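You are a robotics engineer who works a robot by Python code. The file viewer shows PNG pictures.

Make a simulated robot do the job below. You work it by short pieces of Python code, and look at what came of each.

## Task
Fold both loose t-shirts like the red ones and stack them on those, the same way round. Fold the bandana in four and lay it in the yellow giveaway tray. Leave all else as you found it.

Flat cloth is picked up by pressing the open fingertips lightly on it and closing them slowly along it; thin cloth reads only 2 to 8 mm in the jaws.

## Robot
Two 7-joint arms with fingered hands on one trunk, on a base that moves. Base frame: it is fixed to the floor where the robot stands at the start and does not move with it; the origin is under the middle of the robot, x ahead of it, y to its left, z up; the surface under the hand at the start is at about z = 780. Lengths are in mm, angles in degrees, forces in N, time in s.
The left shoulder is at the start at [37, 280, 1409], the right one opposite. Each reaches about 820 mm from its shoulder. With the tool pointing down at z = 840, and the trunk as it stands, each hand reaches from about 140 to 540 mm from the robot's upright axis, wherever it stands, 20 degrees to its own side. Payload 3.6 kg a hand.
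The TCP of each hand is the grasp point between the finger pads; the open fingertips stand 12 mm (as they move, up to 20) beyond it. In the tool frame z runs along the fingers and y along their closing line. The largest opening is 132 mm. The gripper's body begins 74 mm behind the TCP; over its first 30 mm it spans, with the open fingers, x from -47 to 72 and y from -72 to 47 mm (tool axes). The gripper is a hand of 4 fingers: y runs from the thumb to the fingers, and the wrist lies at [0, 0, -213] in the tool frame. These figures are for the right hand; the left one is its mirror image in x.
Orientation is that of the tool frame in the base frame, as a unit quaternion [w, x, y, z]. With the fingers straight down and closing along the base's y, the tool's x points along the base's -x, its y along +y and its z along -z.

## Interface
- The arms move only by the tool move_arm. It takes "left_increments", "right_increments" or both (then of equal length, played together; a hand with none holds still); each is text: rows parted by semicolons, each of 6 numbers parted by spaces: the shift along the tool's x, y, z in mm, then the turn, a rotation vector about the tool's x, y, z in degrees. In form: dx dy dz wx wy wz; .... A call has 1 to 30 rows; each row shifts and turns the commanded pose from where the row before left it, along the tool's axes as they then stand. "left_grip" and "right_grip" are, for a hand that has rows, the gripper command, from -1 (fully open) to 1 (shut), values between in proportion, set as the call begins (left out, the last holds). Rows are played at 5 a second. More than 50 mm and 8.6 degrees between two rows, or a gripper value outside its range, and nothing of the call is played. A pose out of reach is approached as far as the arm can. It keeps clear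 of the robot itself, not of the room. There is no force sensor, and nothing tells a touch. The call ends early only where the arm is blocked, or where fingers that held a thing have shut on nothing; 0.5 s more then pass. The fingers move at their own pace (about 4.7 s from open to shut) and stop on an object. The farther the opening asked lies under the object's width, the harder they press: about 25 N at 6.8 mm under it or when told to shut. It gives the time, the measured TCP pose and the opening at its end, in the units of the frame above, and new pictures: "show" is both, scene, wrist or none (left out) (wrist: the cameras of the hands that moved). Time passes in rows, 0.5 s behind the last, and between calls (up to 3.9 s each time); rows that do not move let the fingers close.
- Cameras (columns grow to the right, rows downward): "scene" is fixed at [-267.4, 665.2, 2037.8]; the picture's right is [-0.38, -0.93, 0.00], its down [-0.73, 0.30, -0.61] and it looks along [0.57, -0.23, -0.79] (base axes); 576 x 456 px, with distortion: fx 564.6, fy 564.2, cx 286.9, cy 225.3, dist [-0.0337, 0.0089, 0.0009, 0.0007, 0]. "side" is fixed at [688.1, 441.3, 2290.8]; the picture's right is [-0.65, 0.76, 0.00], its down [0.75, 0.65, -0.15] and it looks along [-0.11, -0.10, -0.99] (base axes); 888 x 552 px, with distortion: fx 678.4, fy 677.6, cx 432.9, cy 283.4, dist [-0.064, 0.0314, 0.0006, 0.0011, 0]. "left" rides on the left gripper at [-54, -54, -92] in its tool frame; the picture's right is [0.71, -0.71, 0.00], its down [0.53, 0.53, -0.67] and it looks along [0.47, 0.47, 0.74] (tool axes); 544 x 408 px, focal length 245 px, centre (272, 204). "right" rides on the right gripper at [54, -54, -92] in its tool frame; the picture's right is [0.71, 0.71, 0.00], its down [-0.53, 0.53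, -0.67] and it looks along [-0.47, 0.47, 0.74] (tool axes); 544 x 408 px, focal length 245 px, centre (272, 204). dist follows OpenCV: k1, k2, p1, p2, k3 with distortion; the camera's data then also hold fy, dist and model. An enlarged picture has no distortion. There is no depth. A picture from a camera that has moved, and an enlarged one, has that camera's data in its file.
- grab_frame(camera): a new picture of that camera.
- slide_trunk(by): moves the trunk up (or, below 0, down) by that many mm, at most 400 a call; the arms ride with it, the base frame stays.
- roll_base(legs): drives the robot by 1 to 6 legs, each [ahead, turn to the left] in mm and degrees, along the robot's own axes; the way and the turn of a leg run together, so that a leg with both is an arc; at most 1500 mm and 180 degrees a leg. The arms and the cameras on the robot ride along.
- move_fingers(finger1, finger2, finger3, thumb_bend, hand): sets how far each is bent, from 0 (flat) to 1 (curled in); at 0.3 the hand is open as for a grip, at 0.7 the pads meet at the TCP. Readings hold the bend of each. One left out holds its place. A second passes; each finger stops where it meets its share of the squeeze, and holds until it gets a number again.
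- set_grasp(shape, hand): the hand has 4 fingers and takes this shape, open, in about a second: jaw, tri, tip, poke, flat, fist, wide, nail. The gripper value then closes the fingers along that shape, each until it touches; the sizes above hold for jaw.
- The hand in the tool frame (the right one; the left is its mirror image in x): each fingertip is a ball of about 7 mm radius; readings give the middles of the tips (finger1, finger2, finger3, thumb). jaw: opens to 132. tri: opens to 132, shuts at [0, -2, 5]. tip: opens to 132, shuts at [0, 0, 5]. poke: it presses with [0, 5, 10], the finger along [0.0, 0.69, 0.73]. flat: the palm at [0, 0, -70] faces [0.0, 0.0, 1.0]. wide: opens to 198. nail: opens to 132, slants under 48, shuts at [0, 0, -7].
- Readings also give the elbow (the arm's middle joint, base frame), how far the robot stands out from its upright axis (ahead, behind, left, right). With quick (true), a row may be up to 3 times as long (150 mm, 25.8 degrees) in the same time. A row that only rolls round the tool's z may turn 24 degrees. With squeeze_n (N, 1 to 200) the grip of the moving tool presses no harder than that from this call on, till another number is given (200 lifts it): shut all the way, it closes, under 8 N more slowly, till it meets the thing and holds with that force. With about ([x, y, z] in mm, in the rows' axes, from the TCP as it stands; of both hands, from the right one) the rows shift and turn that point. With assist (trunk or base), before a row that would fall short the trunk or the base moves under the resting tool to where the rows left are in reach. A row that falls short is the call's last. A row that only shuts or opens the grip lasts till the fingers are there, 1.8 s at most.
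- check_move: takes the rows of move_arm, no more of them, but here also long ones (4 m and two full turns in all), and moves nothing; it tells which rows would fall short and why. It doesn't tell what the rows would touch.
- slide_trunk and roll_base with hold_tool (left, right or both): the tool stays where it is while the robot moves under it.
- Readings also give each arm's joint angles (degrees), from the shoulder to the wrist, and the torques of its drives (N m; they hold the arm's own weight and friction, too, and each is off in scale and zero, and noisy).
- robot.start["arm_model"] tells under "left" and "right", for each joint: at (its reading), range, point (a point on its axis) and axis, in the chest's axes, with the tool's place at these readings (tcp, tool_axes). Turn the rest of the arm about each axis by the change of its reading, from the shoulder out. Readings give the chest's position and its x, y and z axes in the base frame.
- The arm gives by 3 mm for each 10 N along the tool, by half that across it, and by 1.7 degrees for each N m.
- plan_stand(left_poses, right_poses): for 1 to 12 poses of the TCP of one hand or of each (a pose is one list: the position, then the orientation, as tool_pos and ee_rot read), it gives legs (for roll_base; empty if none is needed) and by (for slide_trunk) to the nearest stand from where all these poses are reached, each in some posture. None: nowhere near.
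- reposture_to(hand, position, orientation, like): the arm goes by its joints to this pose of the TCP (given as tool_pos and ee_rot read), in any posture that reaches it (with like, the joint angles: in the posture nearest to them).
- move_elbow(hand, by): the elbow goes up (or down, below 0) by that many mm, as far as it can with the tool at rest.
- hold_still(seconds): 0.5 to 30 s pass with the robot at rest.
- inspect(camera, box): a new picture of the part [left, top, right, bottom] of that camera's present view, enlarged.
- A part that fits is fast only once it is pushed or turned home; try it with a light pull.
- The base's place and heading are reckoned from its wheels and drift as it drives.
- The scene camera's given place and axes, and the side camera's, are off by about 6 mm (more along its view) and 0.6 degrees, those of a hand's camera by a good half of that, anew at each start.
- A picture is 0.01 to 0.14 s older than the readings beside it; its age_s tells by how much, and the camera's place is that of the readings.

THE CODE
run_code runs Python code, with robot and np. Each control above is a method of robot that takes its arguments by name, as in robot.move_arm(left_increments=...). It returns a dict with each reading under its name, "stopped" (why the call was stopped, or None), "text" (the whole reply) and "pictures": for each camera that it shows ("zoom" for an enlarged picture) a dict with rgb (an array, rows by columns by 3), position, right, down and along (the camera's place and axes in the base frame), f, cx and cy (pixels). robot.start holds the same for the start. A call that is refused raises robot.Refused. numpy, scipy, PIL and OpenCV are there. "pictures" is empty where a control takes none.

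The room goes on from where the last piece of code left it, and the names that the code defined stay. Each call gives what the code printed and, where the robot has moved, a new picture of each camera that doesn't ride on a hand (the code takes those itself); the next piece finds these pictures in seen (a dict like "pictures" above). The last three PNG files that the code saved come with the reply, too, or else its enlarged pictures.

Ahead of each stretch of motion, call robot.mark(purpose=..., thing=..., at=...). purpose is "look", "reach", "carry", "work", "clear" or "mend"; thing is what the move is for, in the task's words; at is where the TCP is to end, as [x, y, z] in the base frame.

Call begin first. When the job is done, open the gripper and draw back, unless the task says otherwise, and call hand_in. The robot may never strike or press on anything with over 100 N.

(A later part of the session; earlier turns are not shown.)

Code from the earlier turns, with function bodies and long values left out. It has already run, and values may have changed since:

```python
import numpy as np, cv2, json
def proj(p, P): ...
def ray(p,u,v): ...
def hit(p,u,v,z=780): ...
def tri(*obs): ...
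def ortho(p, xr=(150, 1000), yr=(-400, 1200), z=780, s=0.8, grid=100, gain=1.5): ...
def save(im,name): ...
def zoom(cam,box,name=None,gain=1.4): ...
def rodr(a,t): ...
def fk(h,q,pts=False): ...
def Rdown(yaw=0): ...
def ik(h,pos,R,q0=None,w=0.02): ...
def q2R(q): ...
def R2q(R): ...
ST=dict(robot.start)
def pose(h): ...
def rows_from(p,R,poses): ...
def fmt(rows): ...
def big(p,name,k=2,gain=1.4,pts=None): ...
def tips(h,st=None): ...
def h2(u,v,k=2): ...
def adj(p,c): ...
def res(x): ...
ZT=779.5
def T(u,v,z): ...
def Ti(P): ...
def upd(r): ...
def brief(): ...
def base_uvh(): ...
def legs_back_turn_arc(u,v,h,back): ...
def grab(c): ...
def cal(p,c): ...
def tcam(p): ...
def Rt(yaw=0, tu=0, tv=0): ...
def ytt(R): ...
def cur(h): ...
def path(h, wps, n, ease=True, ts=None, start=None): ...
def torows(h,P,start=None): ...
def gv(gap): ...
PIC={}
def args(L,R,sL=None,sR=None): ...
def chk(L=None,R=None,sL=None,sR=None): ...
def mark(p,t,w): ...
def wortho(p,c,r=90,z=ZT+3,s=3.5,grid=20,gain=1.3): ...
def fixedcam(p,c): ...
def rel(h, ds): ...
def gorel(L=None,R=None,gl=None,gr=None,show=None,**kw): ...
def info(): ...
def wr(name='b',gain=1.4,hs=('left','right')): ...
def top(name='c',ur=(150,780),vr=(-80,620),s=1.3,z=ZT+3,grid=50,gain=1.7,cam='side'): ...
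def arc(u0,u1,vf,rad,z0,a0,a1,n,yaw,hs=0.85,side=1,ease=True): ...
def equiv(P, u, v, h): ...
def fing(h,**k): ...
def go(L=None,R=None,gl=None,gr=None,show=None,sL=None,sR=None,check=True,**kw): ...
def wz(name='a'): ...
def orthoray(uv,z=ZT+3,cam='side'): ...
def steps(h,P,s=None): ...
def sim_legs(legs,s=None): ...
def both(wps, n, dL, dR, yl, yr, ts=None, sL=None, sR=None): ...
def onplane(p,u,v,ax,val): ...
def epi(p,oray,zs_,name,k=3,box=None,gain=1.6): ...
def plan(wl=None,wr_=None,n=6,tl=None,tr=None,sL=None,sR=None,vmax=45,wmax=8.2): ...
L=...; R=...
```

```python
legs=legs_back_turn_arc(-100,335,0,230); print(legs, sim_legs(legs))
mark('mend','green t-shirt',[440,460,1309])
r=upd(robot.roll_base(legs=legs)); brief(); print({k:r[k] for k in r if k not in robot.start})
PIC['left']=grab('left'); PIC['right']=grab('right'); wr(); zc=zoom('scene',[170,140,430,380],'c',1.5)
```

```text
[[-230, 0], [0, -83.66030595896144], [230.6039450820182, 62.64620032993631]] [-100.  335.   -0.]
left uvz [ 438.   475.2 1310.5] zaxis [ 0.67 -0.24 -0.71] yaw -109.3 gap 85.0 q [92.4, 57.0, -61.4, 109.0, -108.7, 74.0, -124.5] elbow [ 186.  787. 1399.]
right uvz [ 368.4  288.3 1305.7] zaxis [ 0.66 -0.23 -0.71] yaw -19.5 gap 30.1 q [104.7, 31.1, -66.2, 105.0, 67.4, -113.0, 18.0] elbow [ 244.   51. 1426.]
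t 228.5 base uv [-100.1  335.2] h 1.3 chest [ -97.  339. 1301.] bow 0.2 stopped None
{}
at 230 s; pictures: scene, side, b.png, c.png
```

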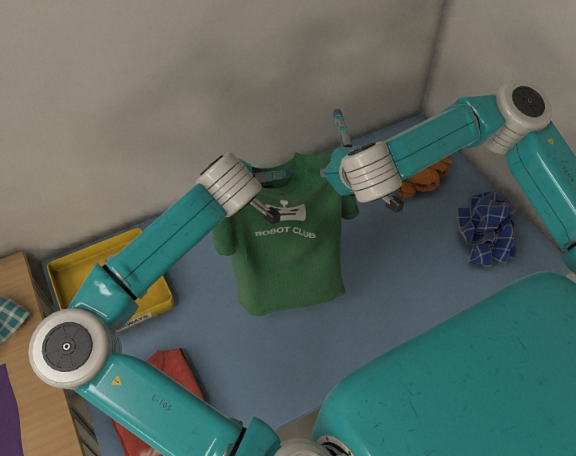

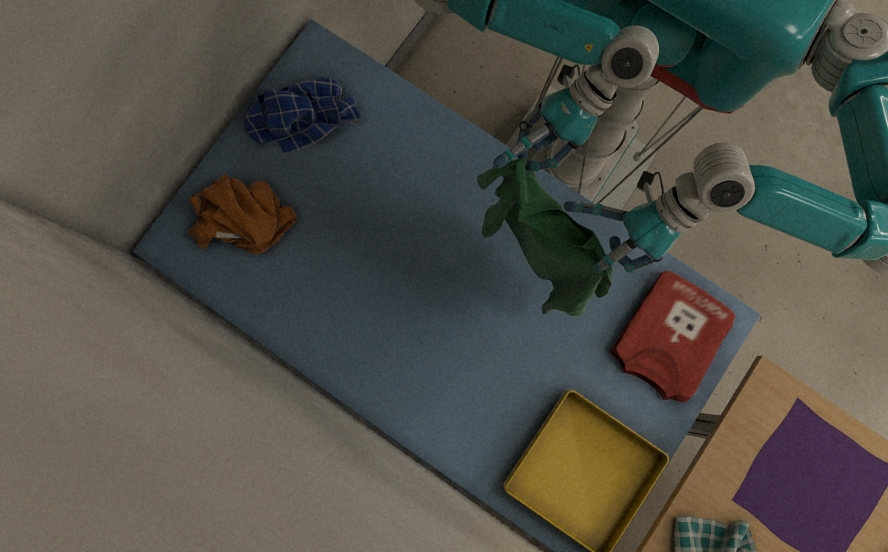

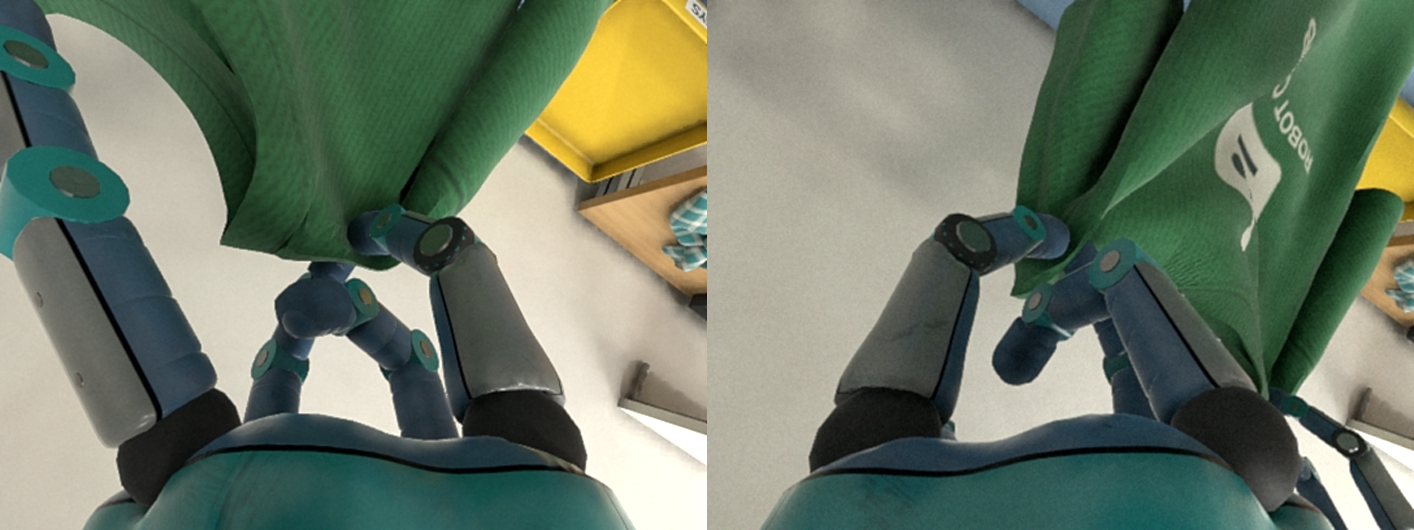

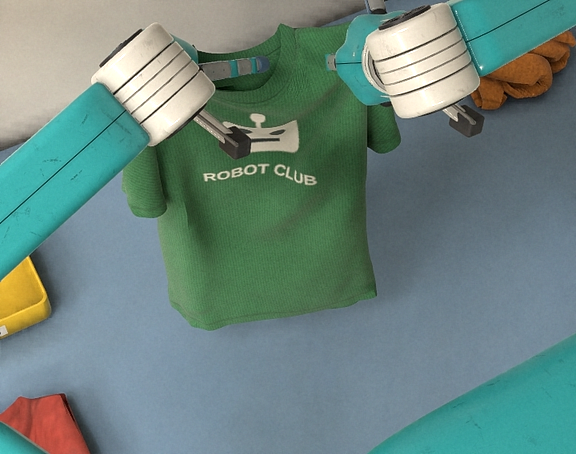

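```python
def mid(wps,dL,dR,yl,yr):
    return [[w[0]+dL[0],w[1]+dL[1],w[2]+dL[2],yl,w[3],0] for w in wps],[[w[0]+dR[0],w[1]+dR[1],w[2]+dR[2],yr,w[3],0] for w in wps]
wl,wr_=mid([[560,350,1300,62],[690,340,1268,76]],(0,104,8),(0,-104,-8),-90,0)
L,R=plan(wl,wr_,13)
wl,wr_=mid([[688,340,1236,76],[540,340,1142,66],[390,340,992,55]],(0,104,8),(0,-104,-8),-90,0)
L2,R2=plan(wl,wr_,16,sL=L[-1],sR=R[-1])
L3,R3=plan([[282,444,868,-90,50,0],[236,444,824,-90,50,0]],[[300,236,860,0,50,0],[262,236,820,0,50,0]],9,sL=L2[-1],sR=R2[-1])
print(chk(np.r_[L,L2[1::2],L3],np.r_[R,R2[1::2],R3]))
mark('mend','green t-shirt',L[-1])
r=go(L,R); upd(robot.hold_still(seconds=0.5)); zc=zoom('scene',[150,60,410,300],'c',1.5); zz=zoom('side',[330,200,620,460],'a',1.8)
```

```text
True
at 237 s; pictures: scene, side, c.png, a.png
```

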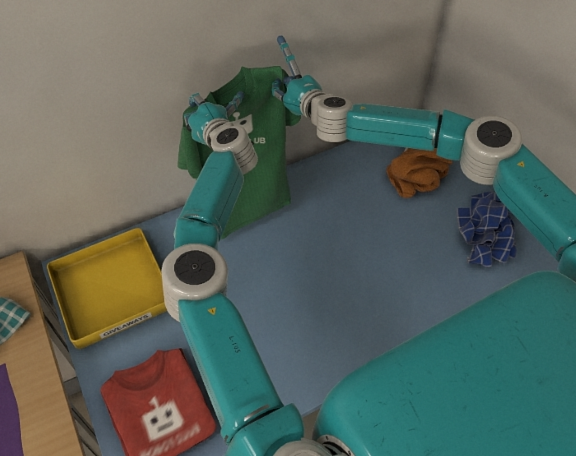

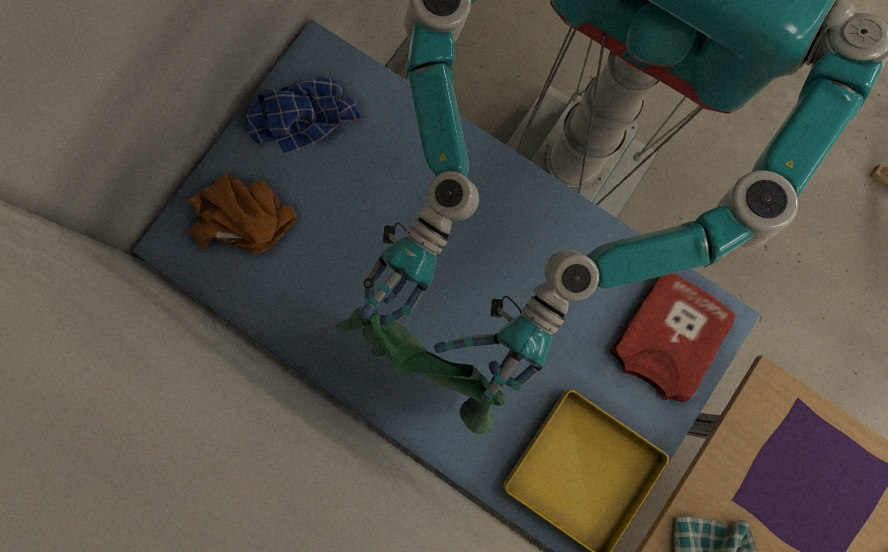

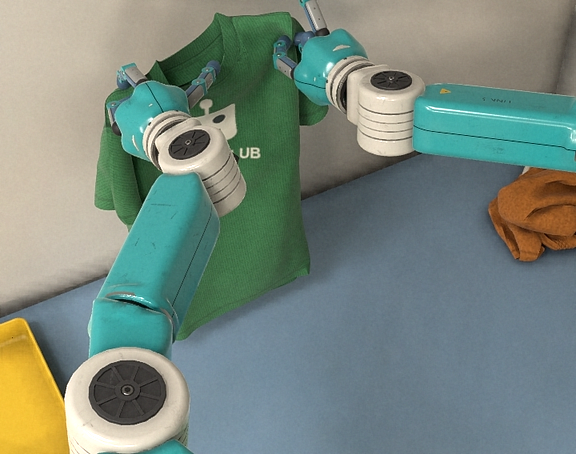

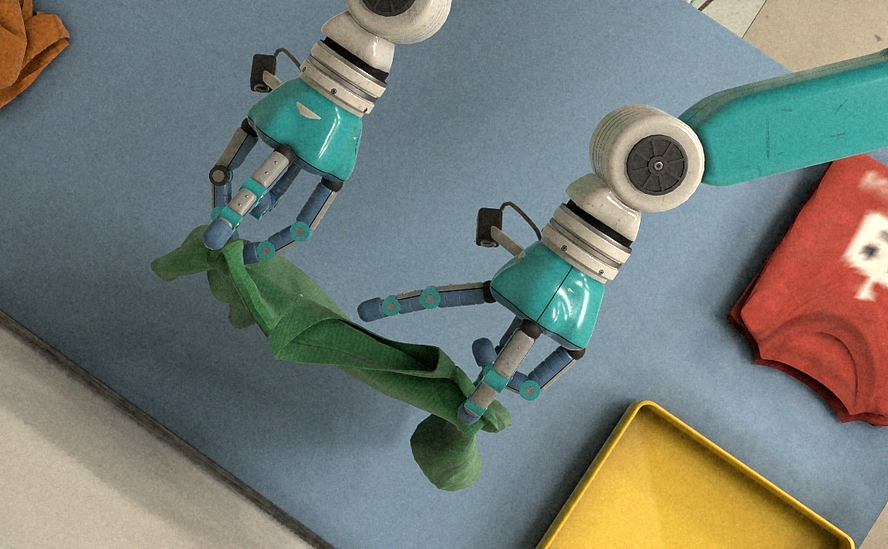

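```python
zcT=fixedcam(zc,'scene'); print([(hit(zcT,309,275,z).round(),hit(zcT,178,340,z).round()) for z in (785,815)])
wl,wr_=mid([[688,340,1236,76],[540,340,1142,66],[390,340,992,55]],(0,104,8),(0,-104,-8),-90,0)
L,R=plan(wl+[[282,444,872,-90,50,0],[236,444,826,-90,50,0]],wr_+[[298,236,860,0,50,0],[260,236,822,0,50,0]],24)
mark('mend','green t-shirt',L[-1])
r=go(L,R,show='wrist'); info(); wr(); _=top('c',ur=(140,780),vr=(20,680))
```

```text
[(array([724., 209., 785.]), array([703., 437., 785.])), (array([701., 221., 815.]), array([681., 443., 815.]))]
left [236.5 445.6 825.  -90.1  50.    0.1] gap 85.0 tips [[0.5, 7.4, 4.1], [0.2, -5.5, 4.2]] tq [6.5, 3.1, 2.02, 3.14, -0.09, 0.24, -0.07]
right [260.4 237.4 822.1   0.2  50.3   0.1] gap 29.8 tips [[0.2, 10.0, 6.0], [0.3, -4.0, 1.6]] tq [9.17, 0.4, 3.45, 3.39, -0.47, -0.24, -0.01]
t 242.9 stopped None
at 244 s; pictures: scene, side, b.png, c.png
```

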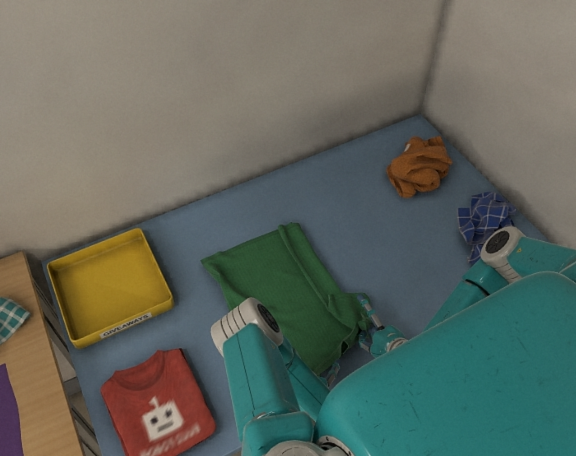

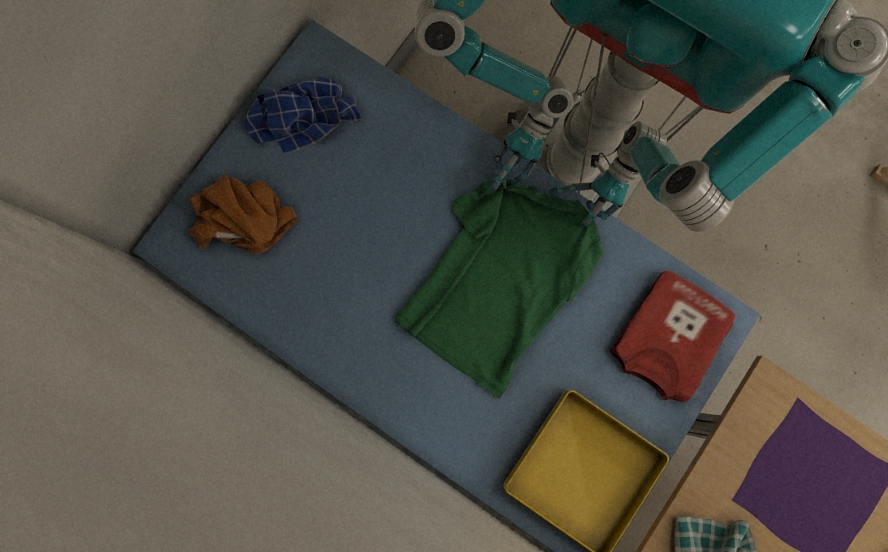

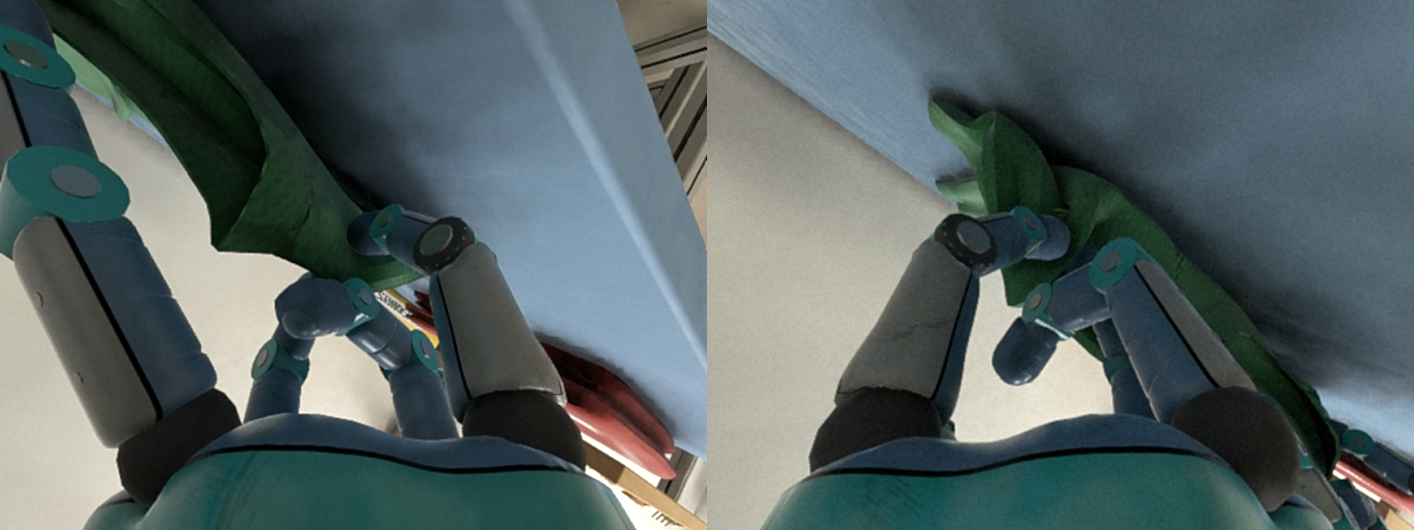

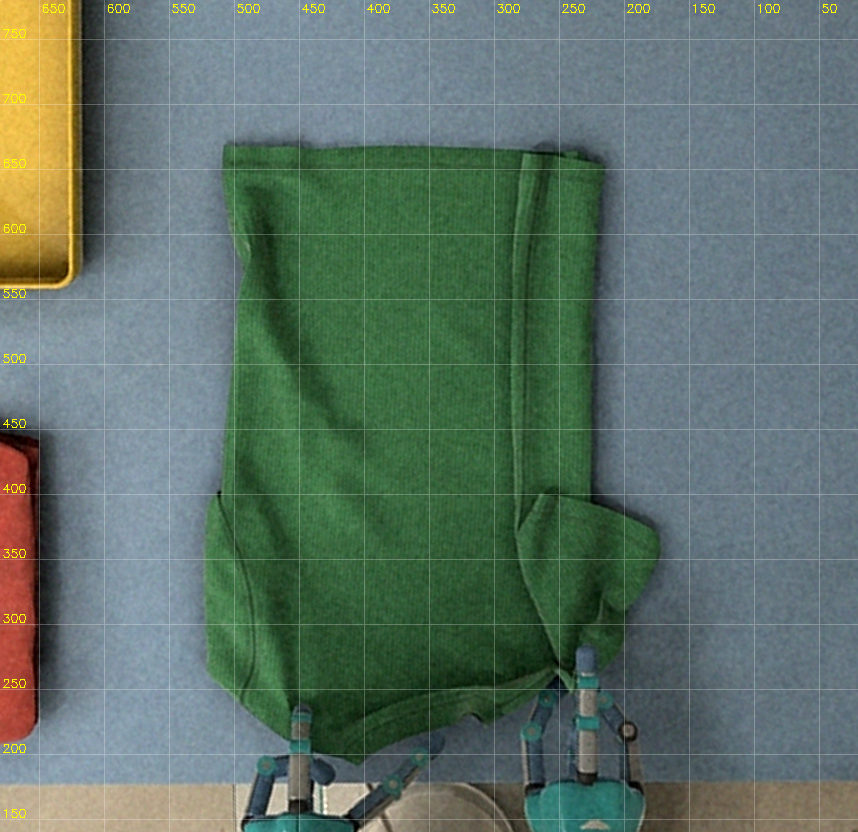

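```python
mark('clear','green t-shirt',[260,600,930])
fing('left',finger2=0.55,thumb_bend=0.67); fing('right',finger2=0.57,thumb_bend=0.57)
L,R=plan([[208,446,824,-90,46,0],[195,470,860,-85,30,0],[260,620,930,-50,0,0]],[[232,236,822,0,46,0],[215,220,862,0,30,0],[290,70,930,0,0,0]],14,tl=[.22,.5,1],tr=[.22,.5,1])
r=go(L,R,show='wrist'); info(); wr(); _=top('c',ur=(140,720),vr=(100,620),s=1.7,grid=20); zc=zoom('scene',[190,210,400,400],'a',1.6)
```

```text
left [0.0, 0.55, 1.0, 0.69] [[-99.4, -0.2, -11.1], [-0.6, 31.0, 4.8], [-16.6, -0.9, -38.4], [0.4, -7.9, 2.4]]
right [1.0, 0.56, 0.01, 0.56] [[-17.0, 0.0, -37.5], [-0.1, 29.9, 5.3], [-98.3, -0.5, -10.5], [0.2, -27.8, 4.7]]
left [259.8 620.9 930.7 -50.3   0.1  -0.2] gap 84.8 tips [[-0.6, 31.0, 4.8], [0.4, -7.9, 2.4]] tq [7.38, 4.42, 2.74, 1.78, 0.06, -0.15, -0.1]
right [289.4  69.4 928.3  -0.2  -0.3   0.2] gap 41.1 tips [[-0.4, 30.2, 4.6], [0.8, -30.2, 4.6]] tq [10.96, 4.43, 5.01, 1.42, -0.06, 0.11, 0.09]
t 250.0 stopped None
at 250 s; pictures: scene, side, b.png, c.png, a.png
```

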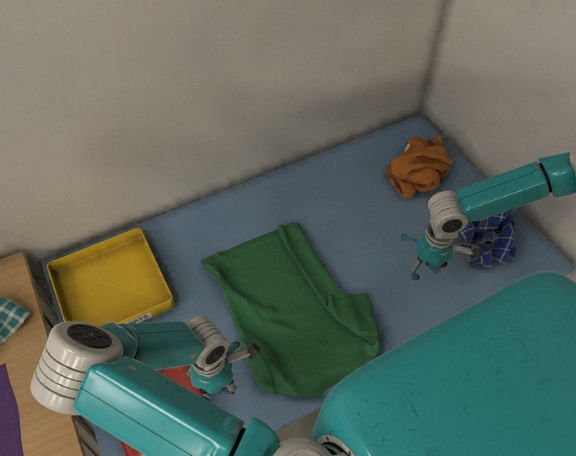

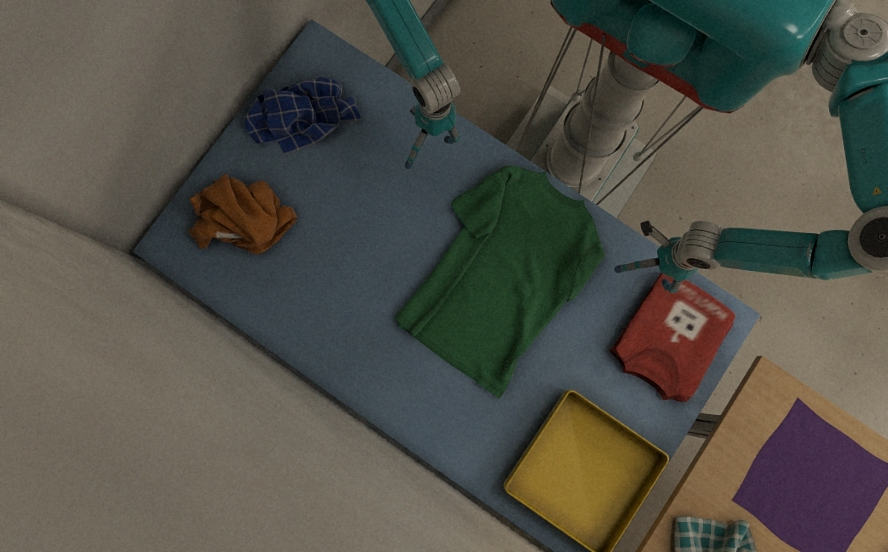

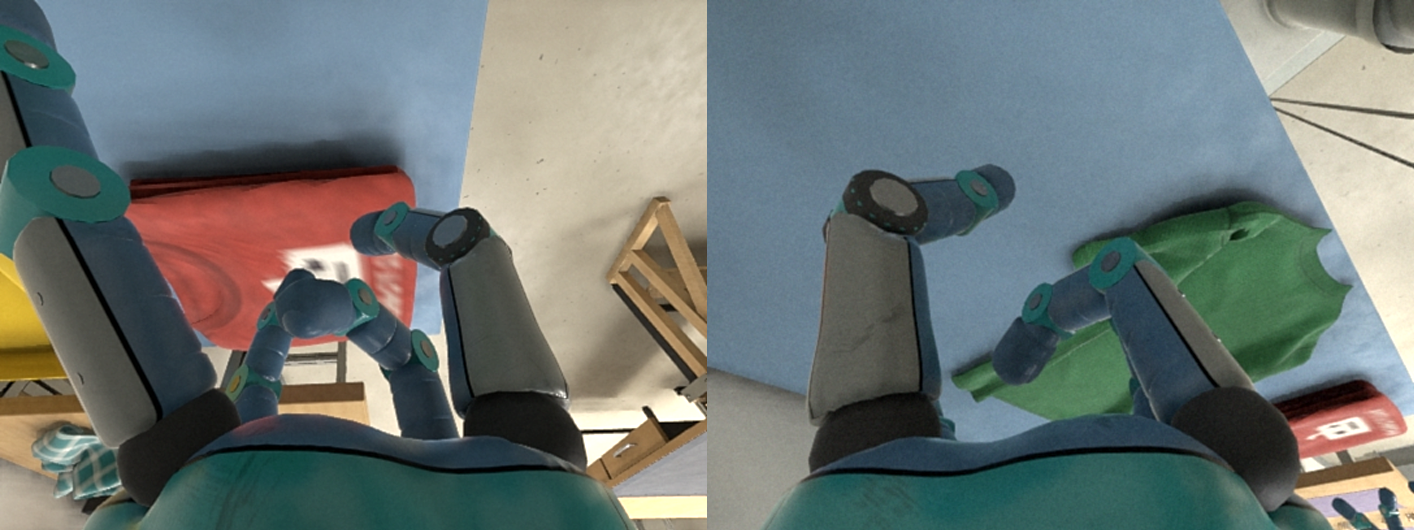

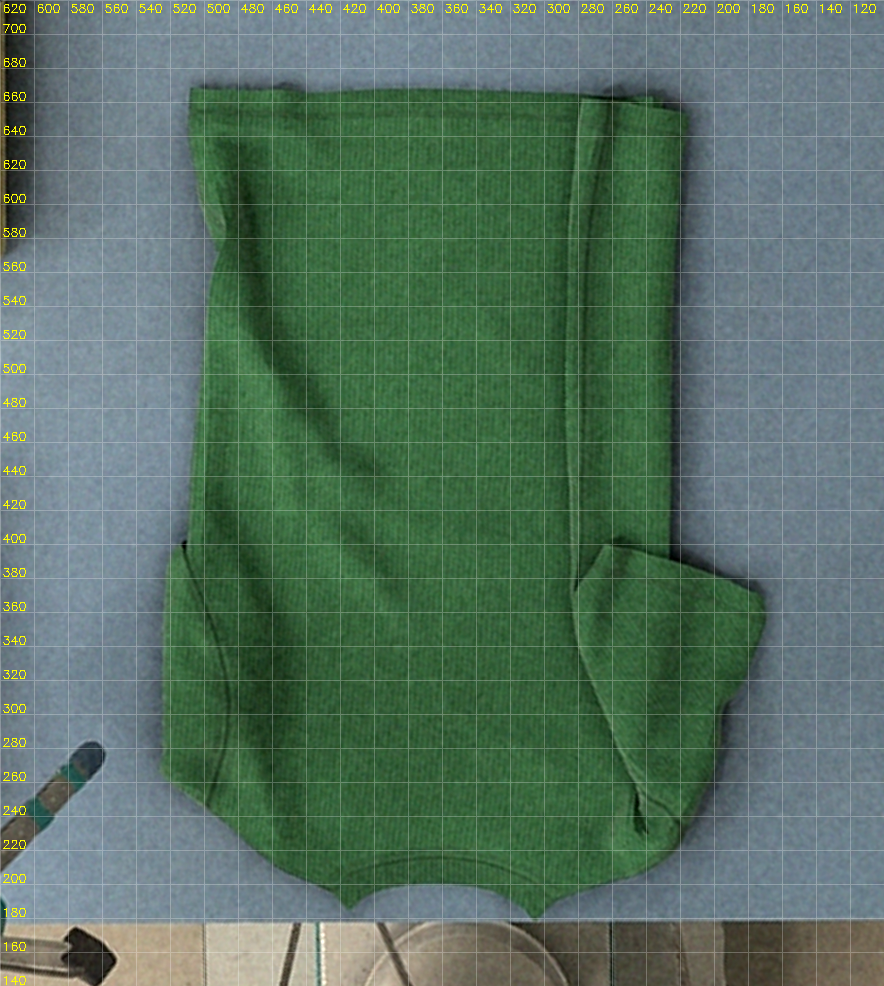

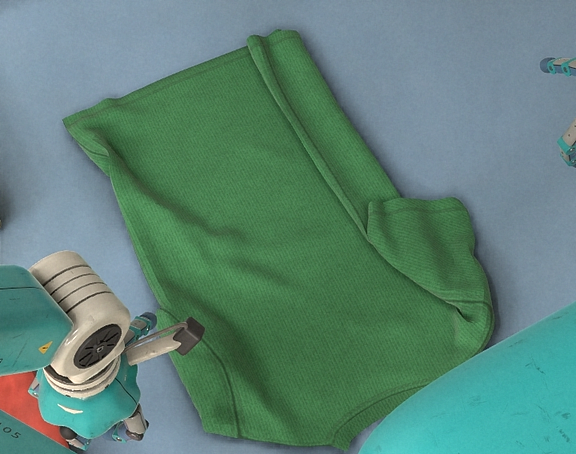

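```python
info(); print(base_uvh())
top('a',ur=(130,760),vr=(100,640),s=1.6)
top('b',ur=(130,900),vr=(-400,930),s=0.85,grid=100)
big(grab('scene'),'c',k=2,gain=1.3)
```

```text
left [259.8 620.9 930.7 -50.3   0.1  -0.2] gap 84.8 tips [[-0.6, 31.0, 4.8], [0.4, -7.9, 2.4]] tq [7.38, 4.42, 2.74, 1.78, 0.06, -0.15, -0.1]
right [289.4  69.4 928.3  -0.2  -0.3   0.2] gap 41.1 tips [[-0.4, 30.2, 4.6], [0.8, -30.2, 4.6]] tq [10.96, 4.43, 5.01, 1.42, -0.06, 0.11, 0.09]
t 250.0 stopped None
[-100.11  335.21    1.31]
at 250 s; pictures: a.png, b.png, c.png
```

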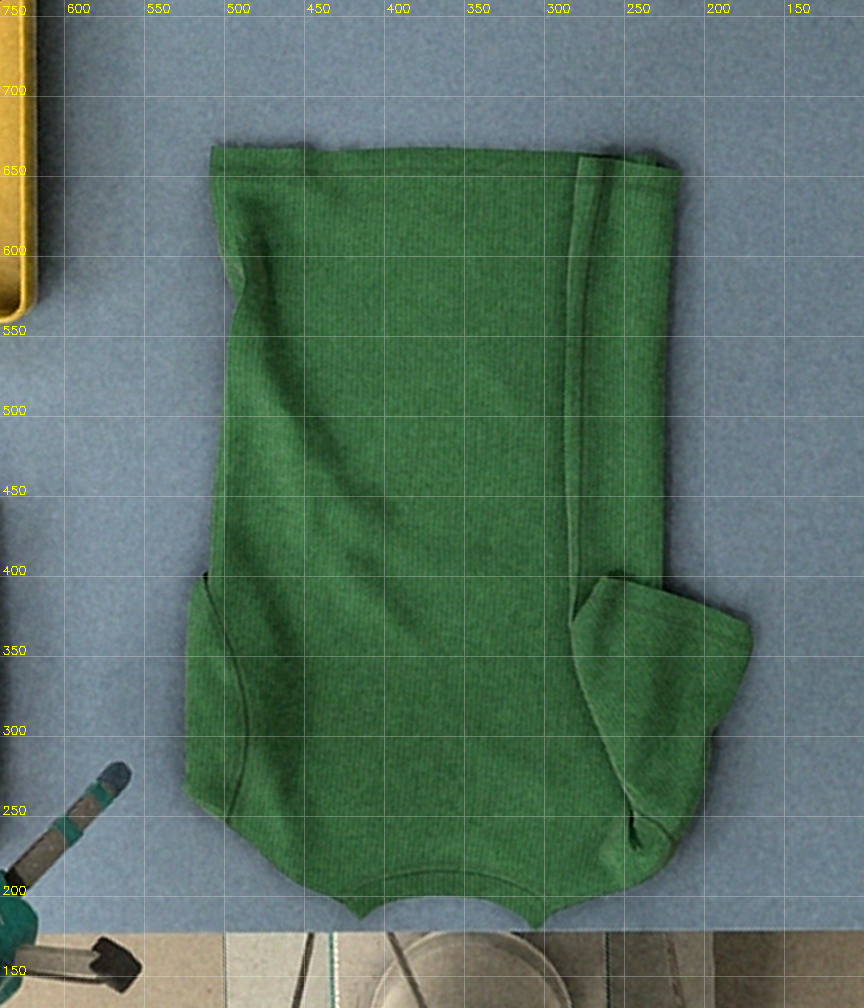

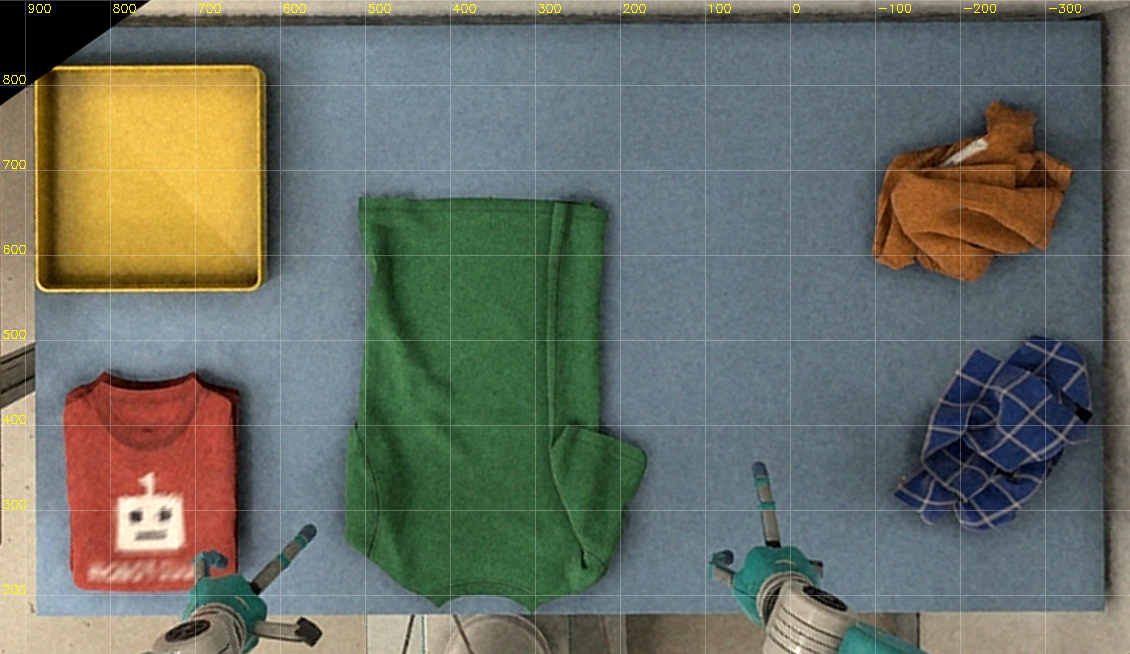

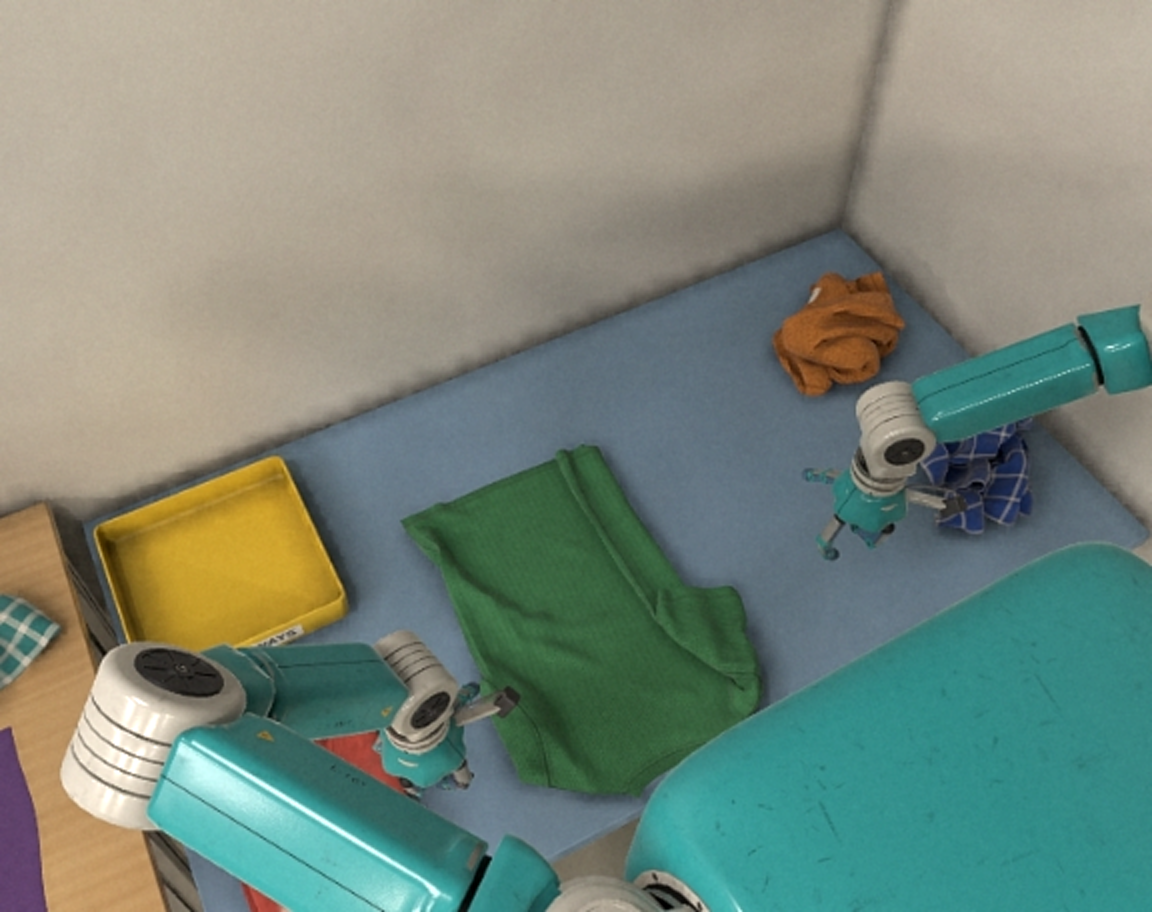

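```python
for h in('left','right'): PIC[h]=grab(h)
a=wortho(PIC['left'],(310,480),r=140,z=ZT+6,s=2.2); a2=top(None,ur=(170,450),vr=(340,620),s=2.2,z=ZT+6,grid=20)
save(np.hstack([a,a2]),'a')
b=wortho(PIC['right'],(310,240),r=140,z=ZT+6,s=2.2); b2=top(None,ur=(170,450),vr=(100,380),s=2.2,z=ZT+6,grid=20)
save(np.hstack([b,b2]),'b')
zoom('scene',[190,215,400,410],'c',gain=1.5);
```

```text
at 250 s; pictures: a.png, b.png, c.png
```

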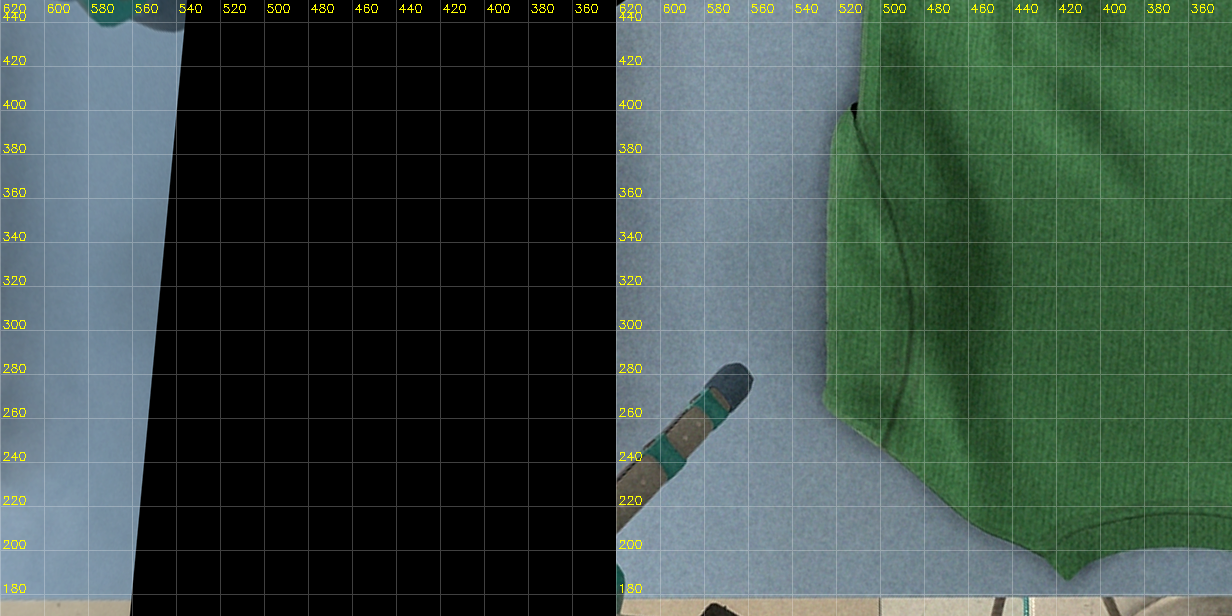

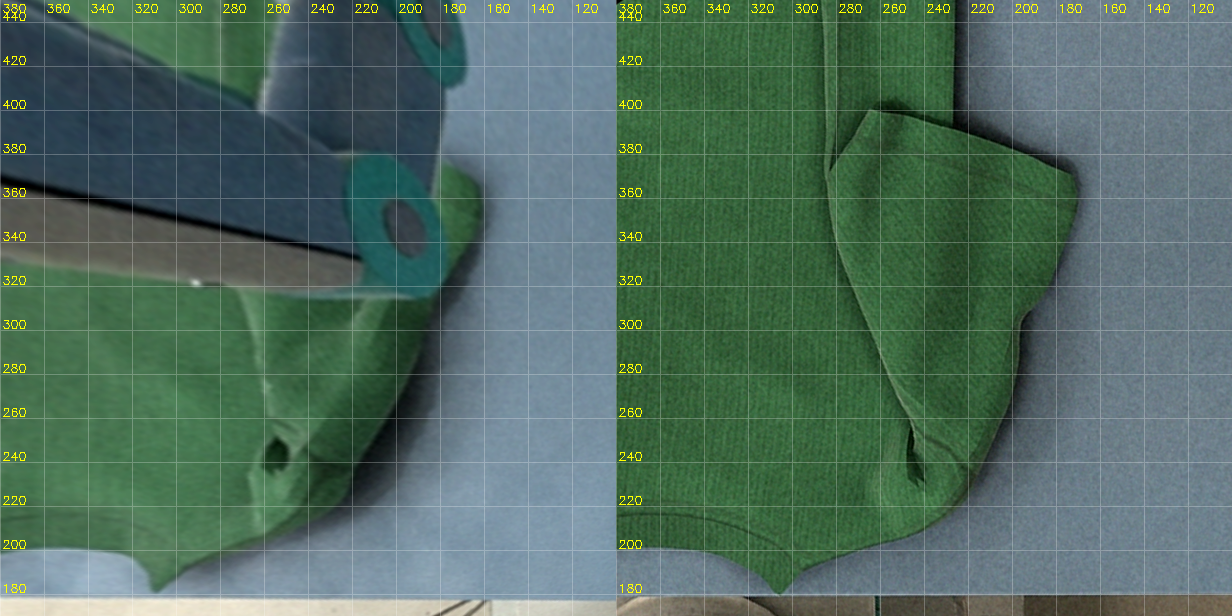

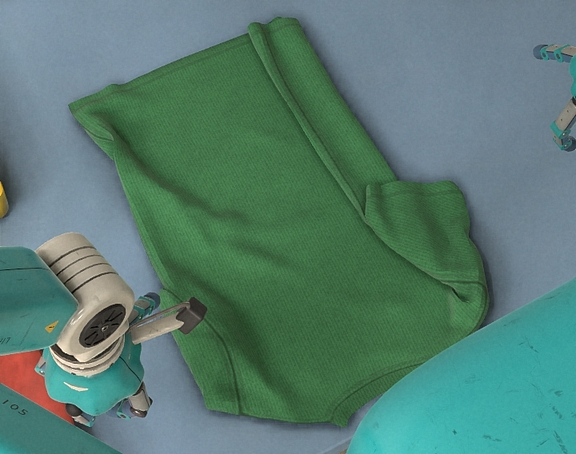

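```python
mark('mend','green t-shirt: tucked-under left sleeve',[318,497,794])
L,_=plan([[300,530,880,-15,0,0],[318,497,822,0,0,0]],None)
print(len(L)); r=go(L,None,show='wrist'); info()
def tips(h):
    p,R=pose(h); return np.array([Ti(p+R@np.array(t)) for t in ST[h+'_fingertips']])
print(tips('left').round(0))
big(PIC['left'],'a',k=2)
save(wortho(PIC['left'],(318,510),r=90,z=ZT+10),'b')
```

```text
8
left [319.1 496.9 821.3   0.5  -0.2   0.2] gap 84.8 tips [[-0.6, 31.0, 4.8], [0.4, -7.9, 2.4]] tq [9.59, 5.53, 2.81, 1.4, 0.0, -0.21, -0.06]
right [289.2  69.  928.3  -0.2  -0.2   0.2] gap 41.1 tips [[-0.4, 30.2, 4.6], [0.8, -30.2, 4.6]] tq [11.59, 4.07, 5.24, 1.35, 0.05, 0.02, 0.02]
t 252.1 stopped None
[[419. 497. 832.]
 [319. 528. 817.]
 [336. 496. 860.]
 [319. 489. 819.]]
at 252 s; pictures: scene, side, a.png, b.png
```

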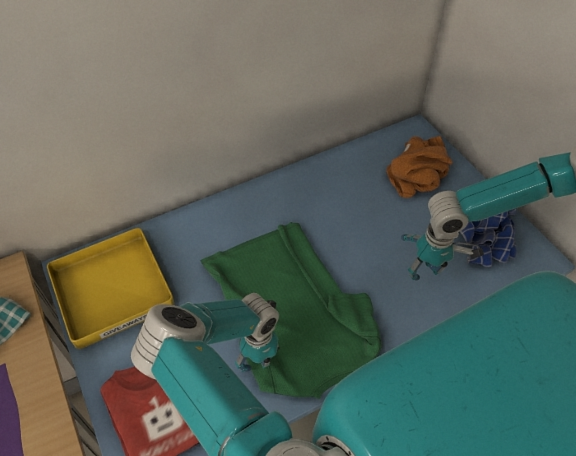

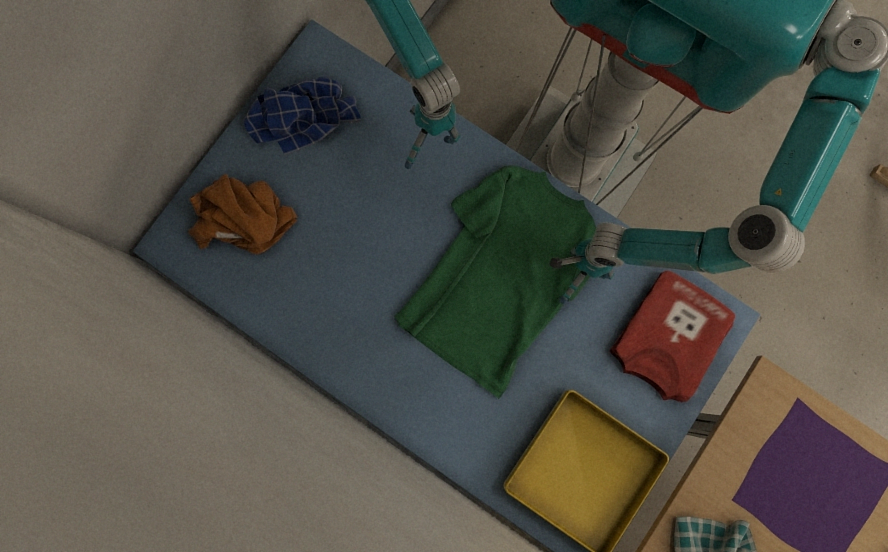

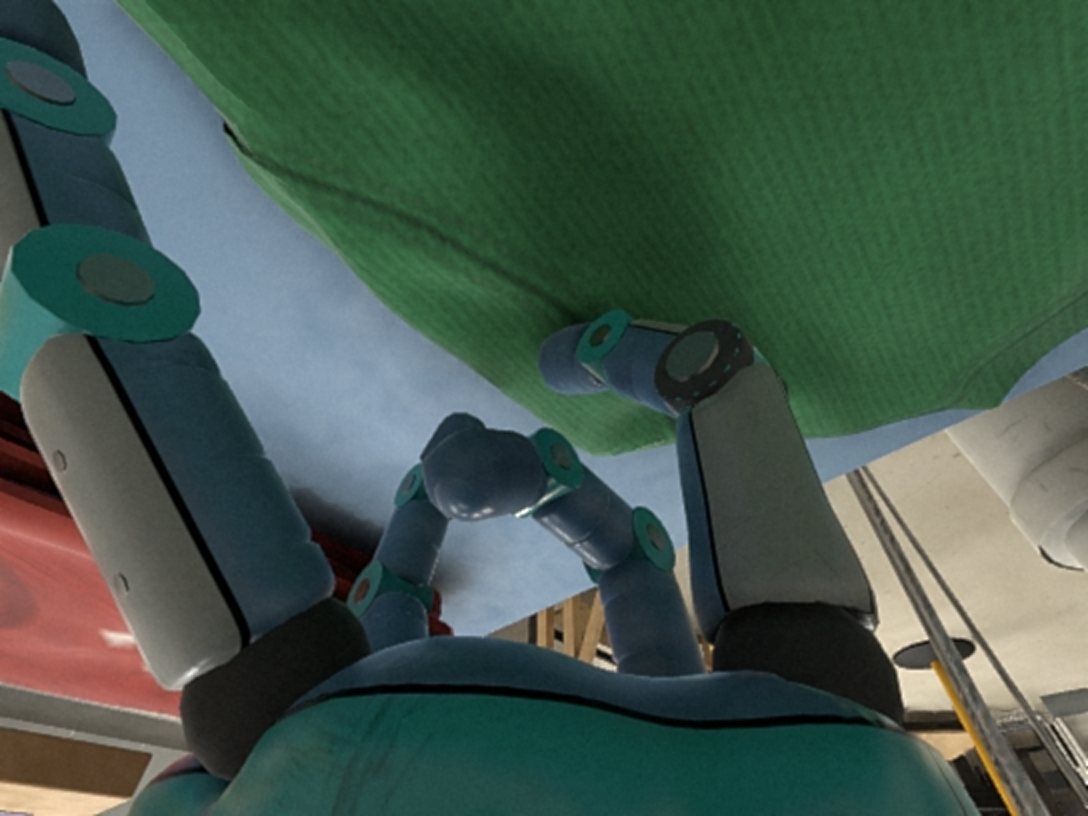

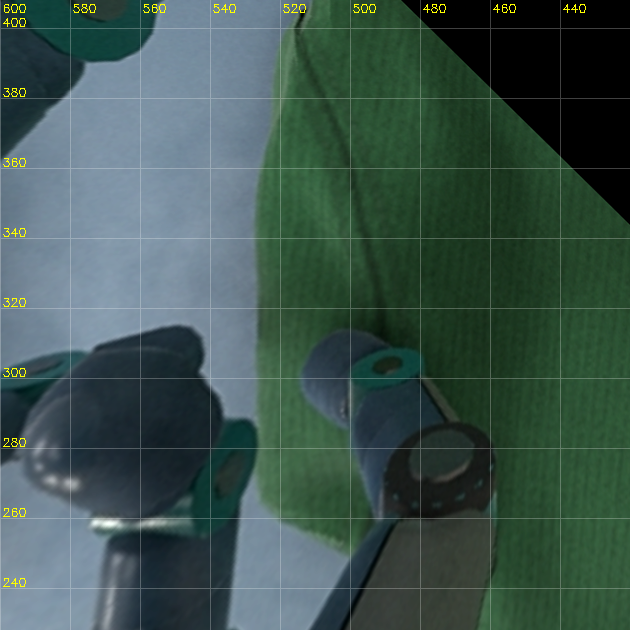

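```python
sL=[318,497,793.5,0,0,0]
L,_=plan([sL],None,n=3); go(L,None); print(cur('left').round(1))
fing('left',finger2=0.745,thumb_bend=0.745); print(cur('left').round(1))
L,_=plan([[318,490,830,0,0,0],[318,472,890,0,0,0],[318,468,935,0,0,0]],None,sL=sL,n=7)
go(L,None,sL=sL,show='wrist'); info()
top('a',ur=(130,760),vr=(100,640),s=1.3)
zoom('scene',[170,215,400,430],'b',gain=1.6); big(PIC['left'],'c',k=1.5);
```

```text
[318.4 497.6 794.9  -0.3   0.3  -0.1]
left [0.0, 0.57, 1.0, 0.76] [[-99.4, -0.2, -11.1], [0.1, 27.1, 7.5], [-16.6, -0.9, -38.4], [-0.2, 0.7, -0.4]]
[318.3 499.3 796.1  -0.2   0.4   0.6]
left [317.1 468.8 934.3  -0.4   0.2  -0.1] gap 84.2 tips [[0.0, 25.5, 7.7], [-0.2, 0.7, -0.4]] tq [9.45, 5.56, 3.37, 0.93, 0.17, -0.11, -0.12]
right [289.1  69.2 928.1  -0.2  -0.3   0.2] gap 41.1 tips [[-0.4, 30.2, 4.6], [0.8, -30.2, 4.6]] tq [11.77, 4.17, 5.44, 1.8, 0.12, -0.05, 0.04]
t 255.9 stopped None
at 256 s; pictures: scene, side, a.png, b.png, c.png
```

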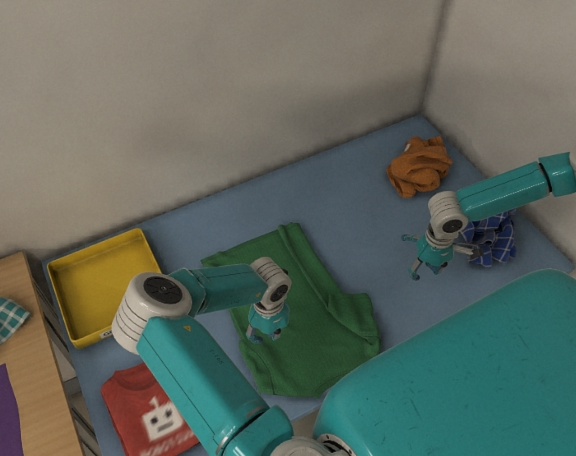

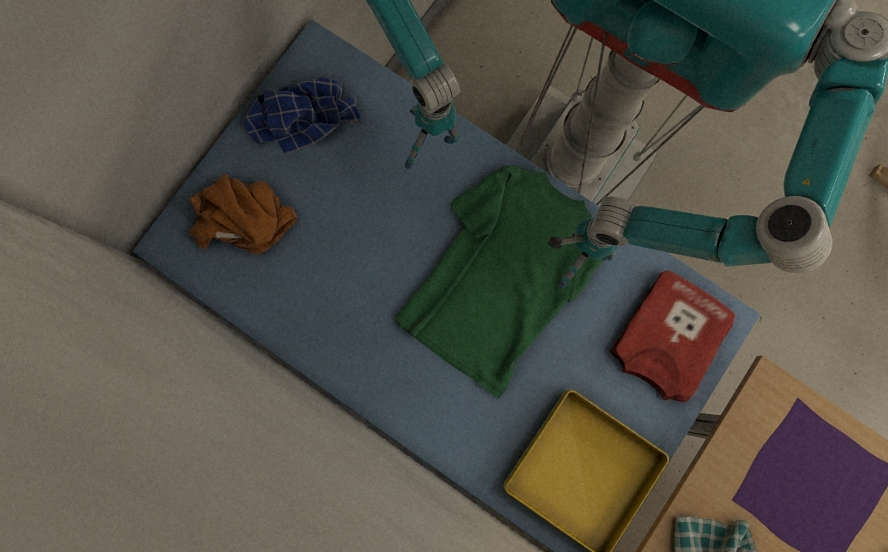

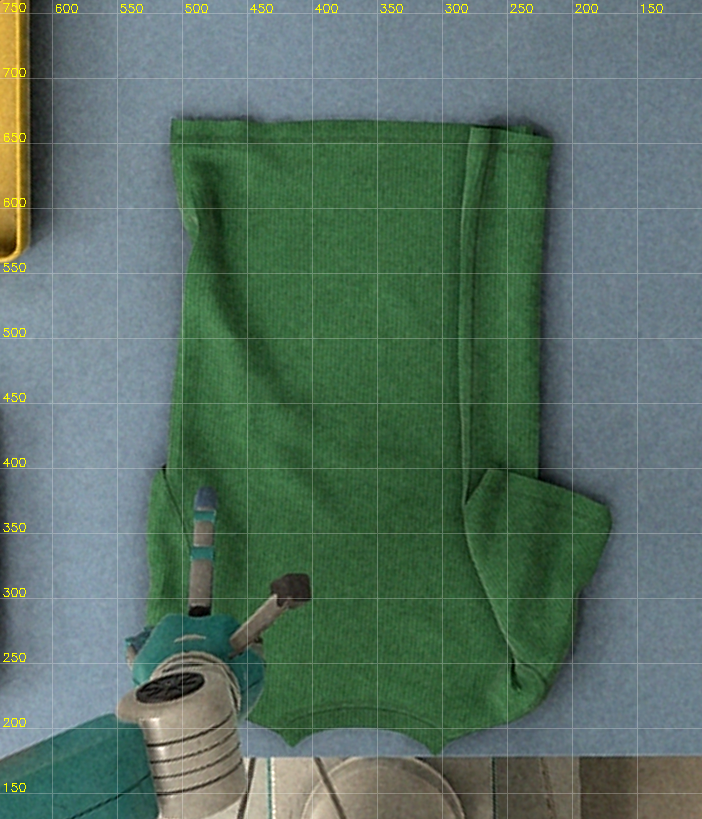

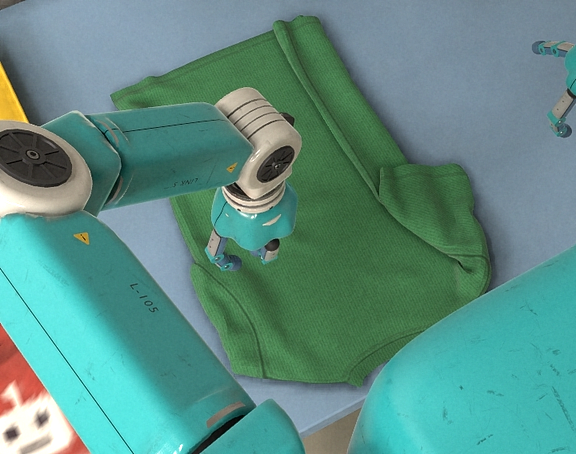

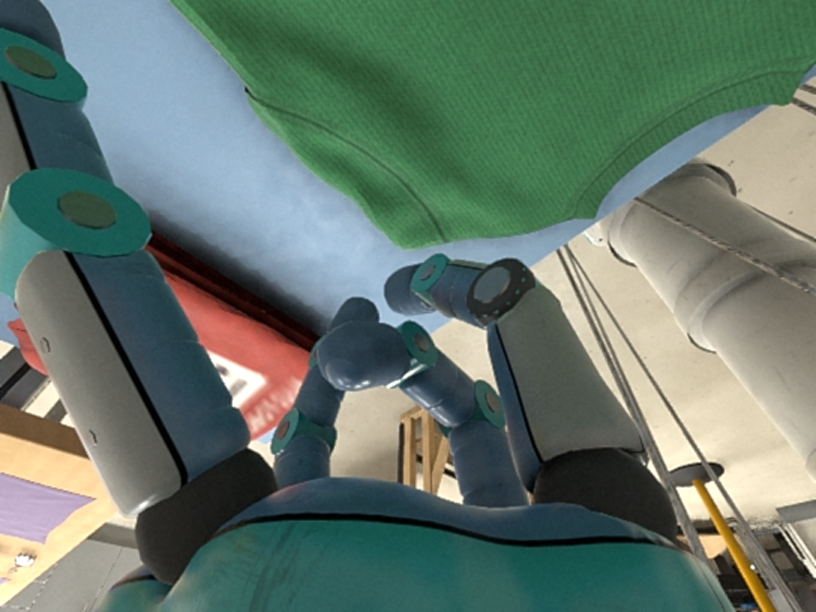

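```python
mark('mend','green t-shirt: tucked-under left sleeve',[318,490,795])
fing('left',finger2=0.56,thumb_bend=0.68)
sL=[318,490,794.5,0,0,0]
L,_=plan([[318,486,850,0,0,0],[318,490,812,0,0,0],sL],None,n=6); go(L,None); print(cur('left').round(1),tips('left').round(0))
fing('left',finger2=0.745,thumb_bend=0.745); print(cur('left').round(1))
PIC['left']=grab('left'); big(PIC['left'],'c',k=1.5);
```

```text
left [0.0, 0.56, 1.0, 0.7] [[-99.4, -0.2, -11.1], [-0.8, 29.8, 5.0], [-16.6, -0.9, -38.4], [0.2, -5.6, 2.2]]
[317.6 490.  796.4   0.2   0.1   0.1] [[417. 490. 808.]
 [318. 520. 792.]
 [334. 489. 835.]
 [317. 483. 796.]]
left [0.0, 0.67, 1.0, 0.75] [[-99.4, -0.2, -11.1], [0.4, 11.8, 5.9], [-16.6, -0.9, -38.4], [0.0, -1.5, 0.5]]
[318.2 490.6 796.7   0.2   0.1   0.3]
at 260 s; pictures: scene, side, c.png
```

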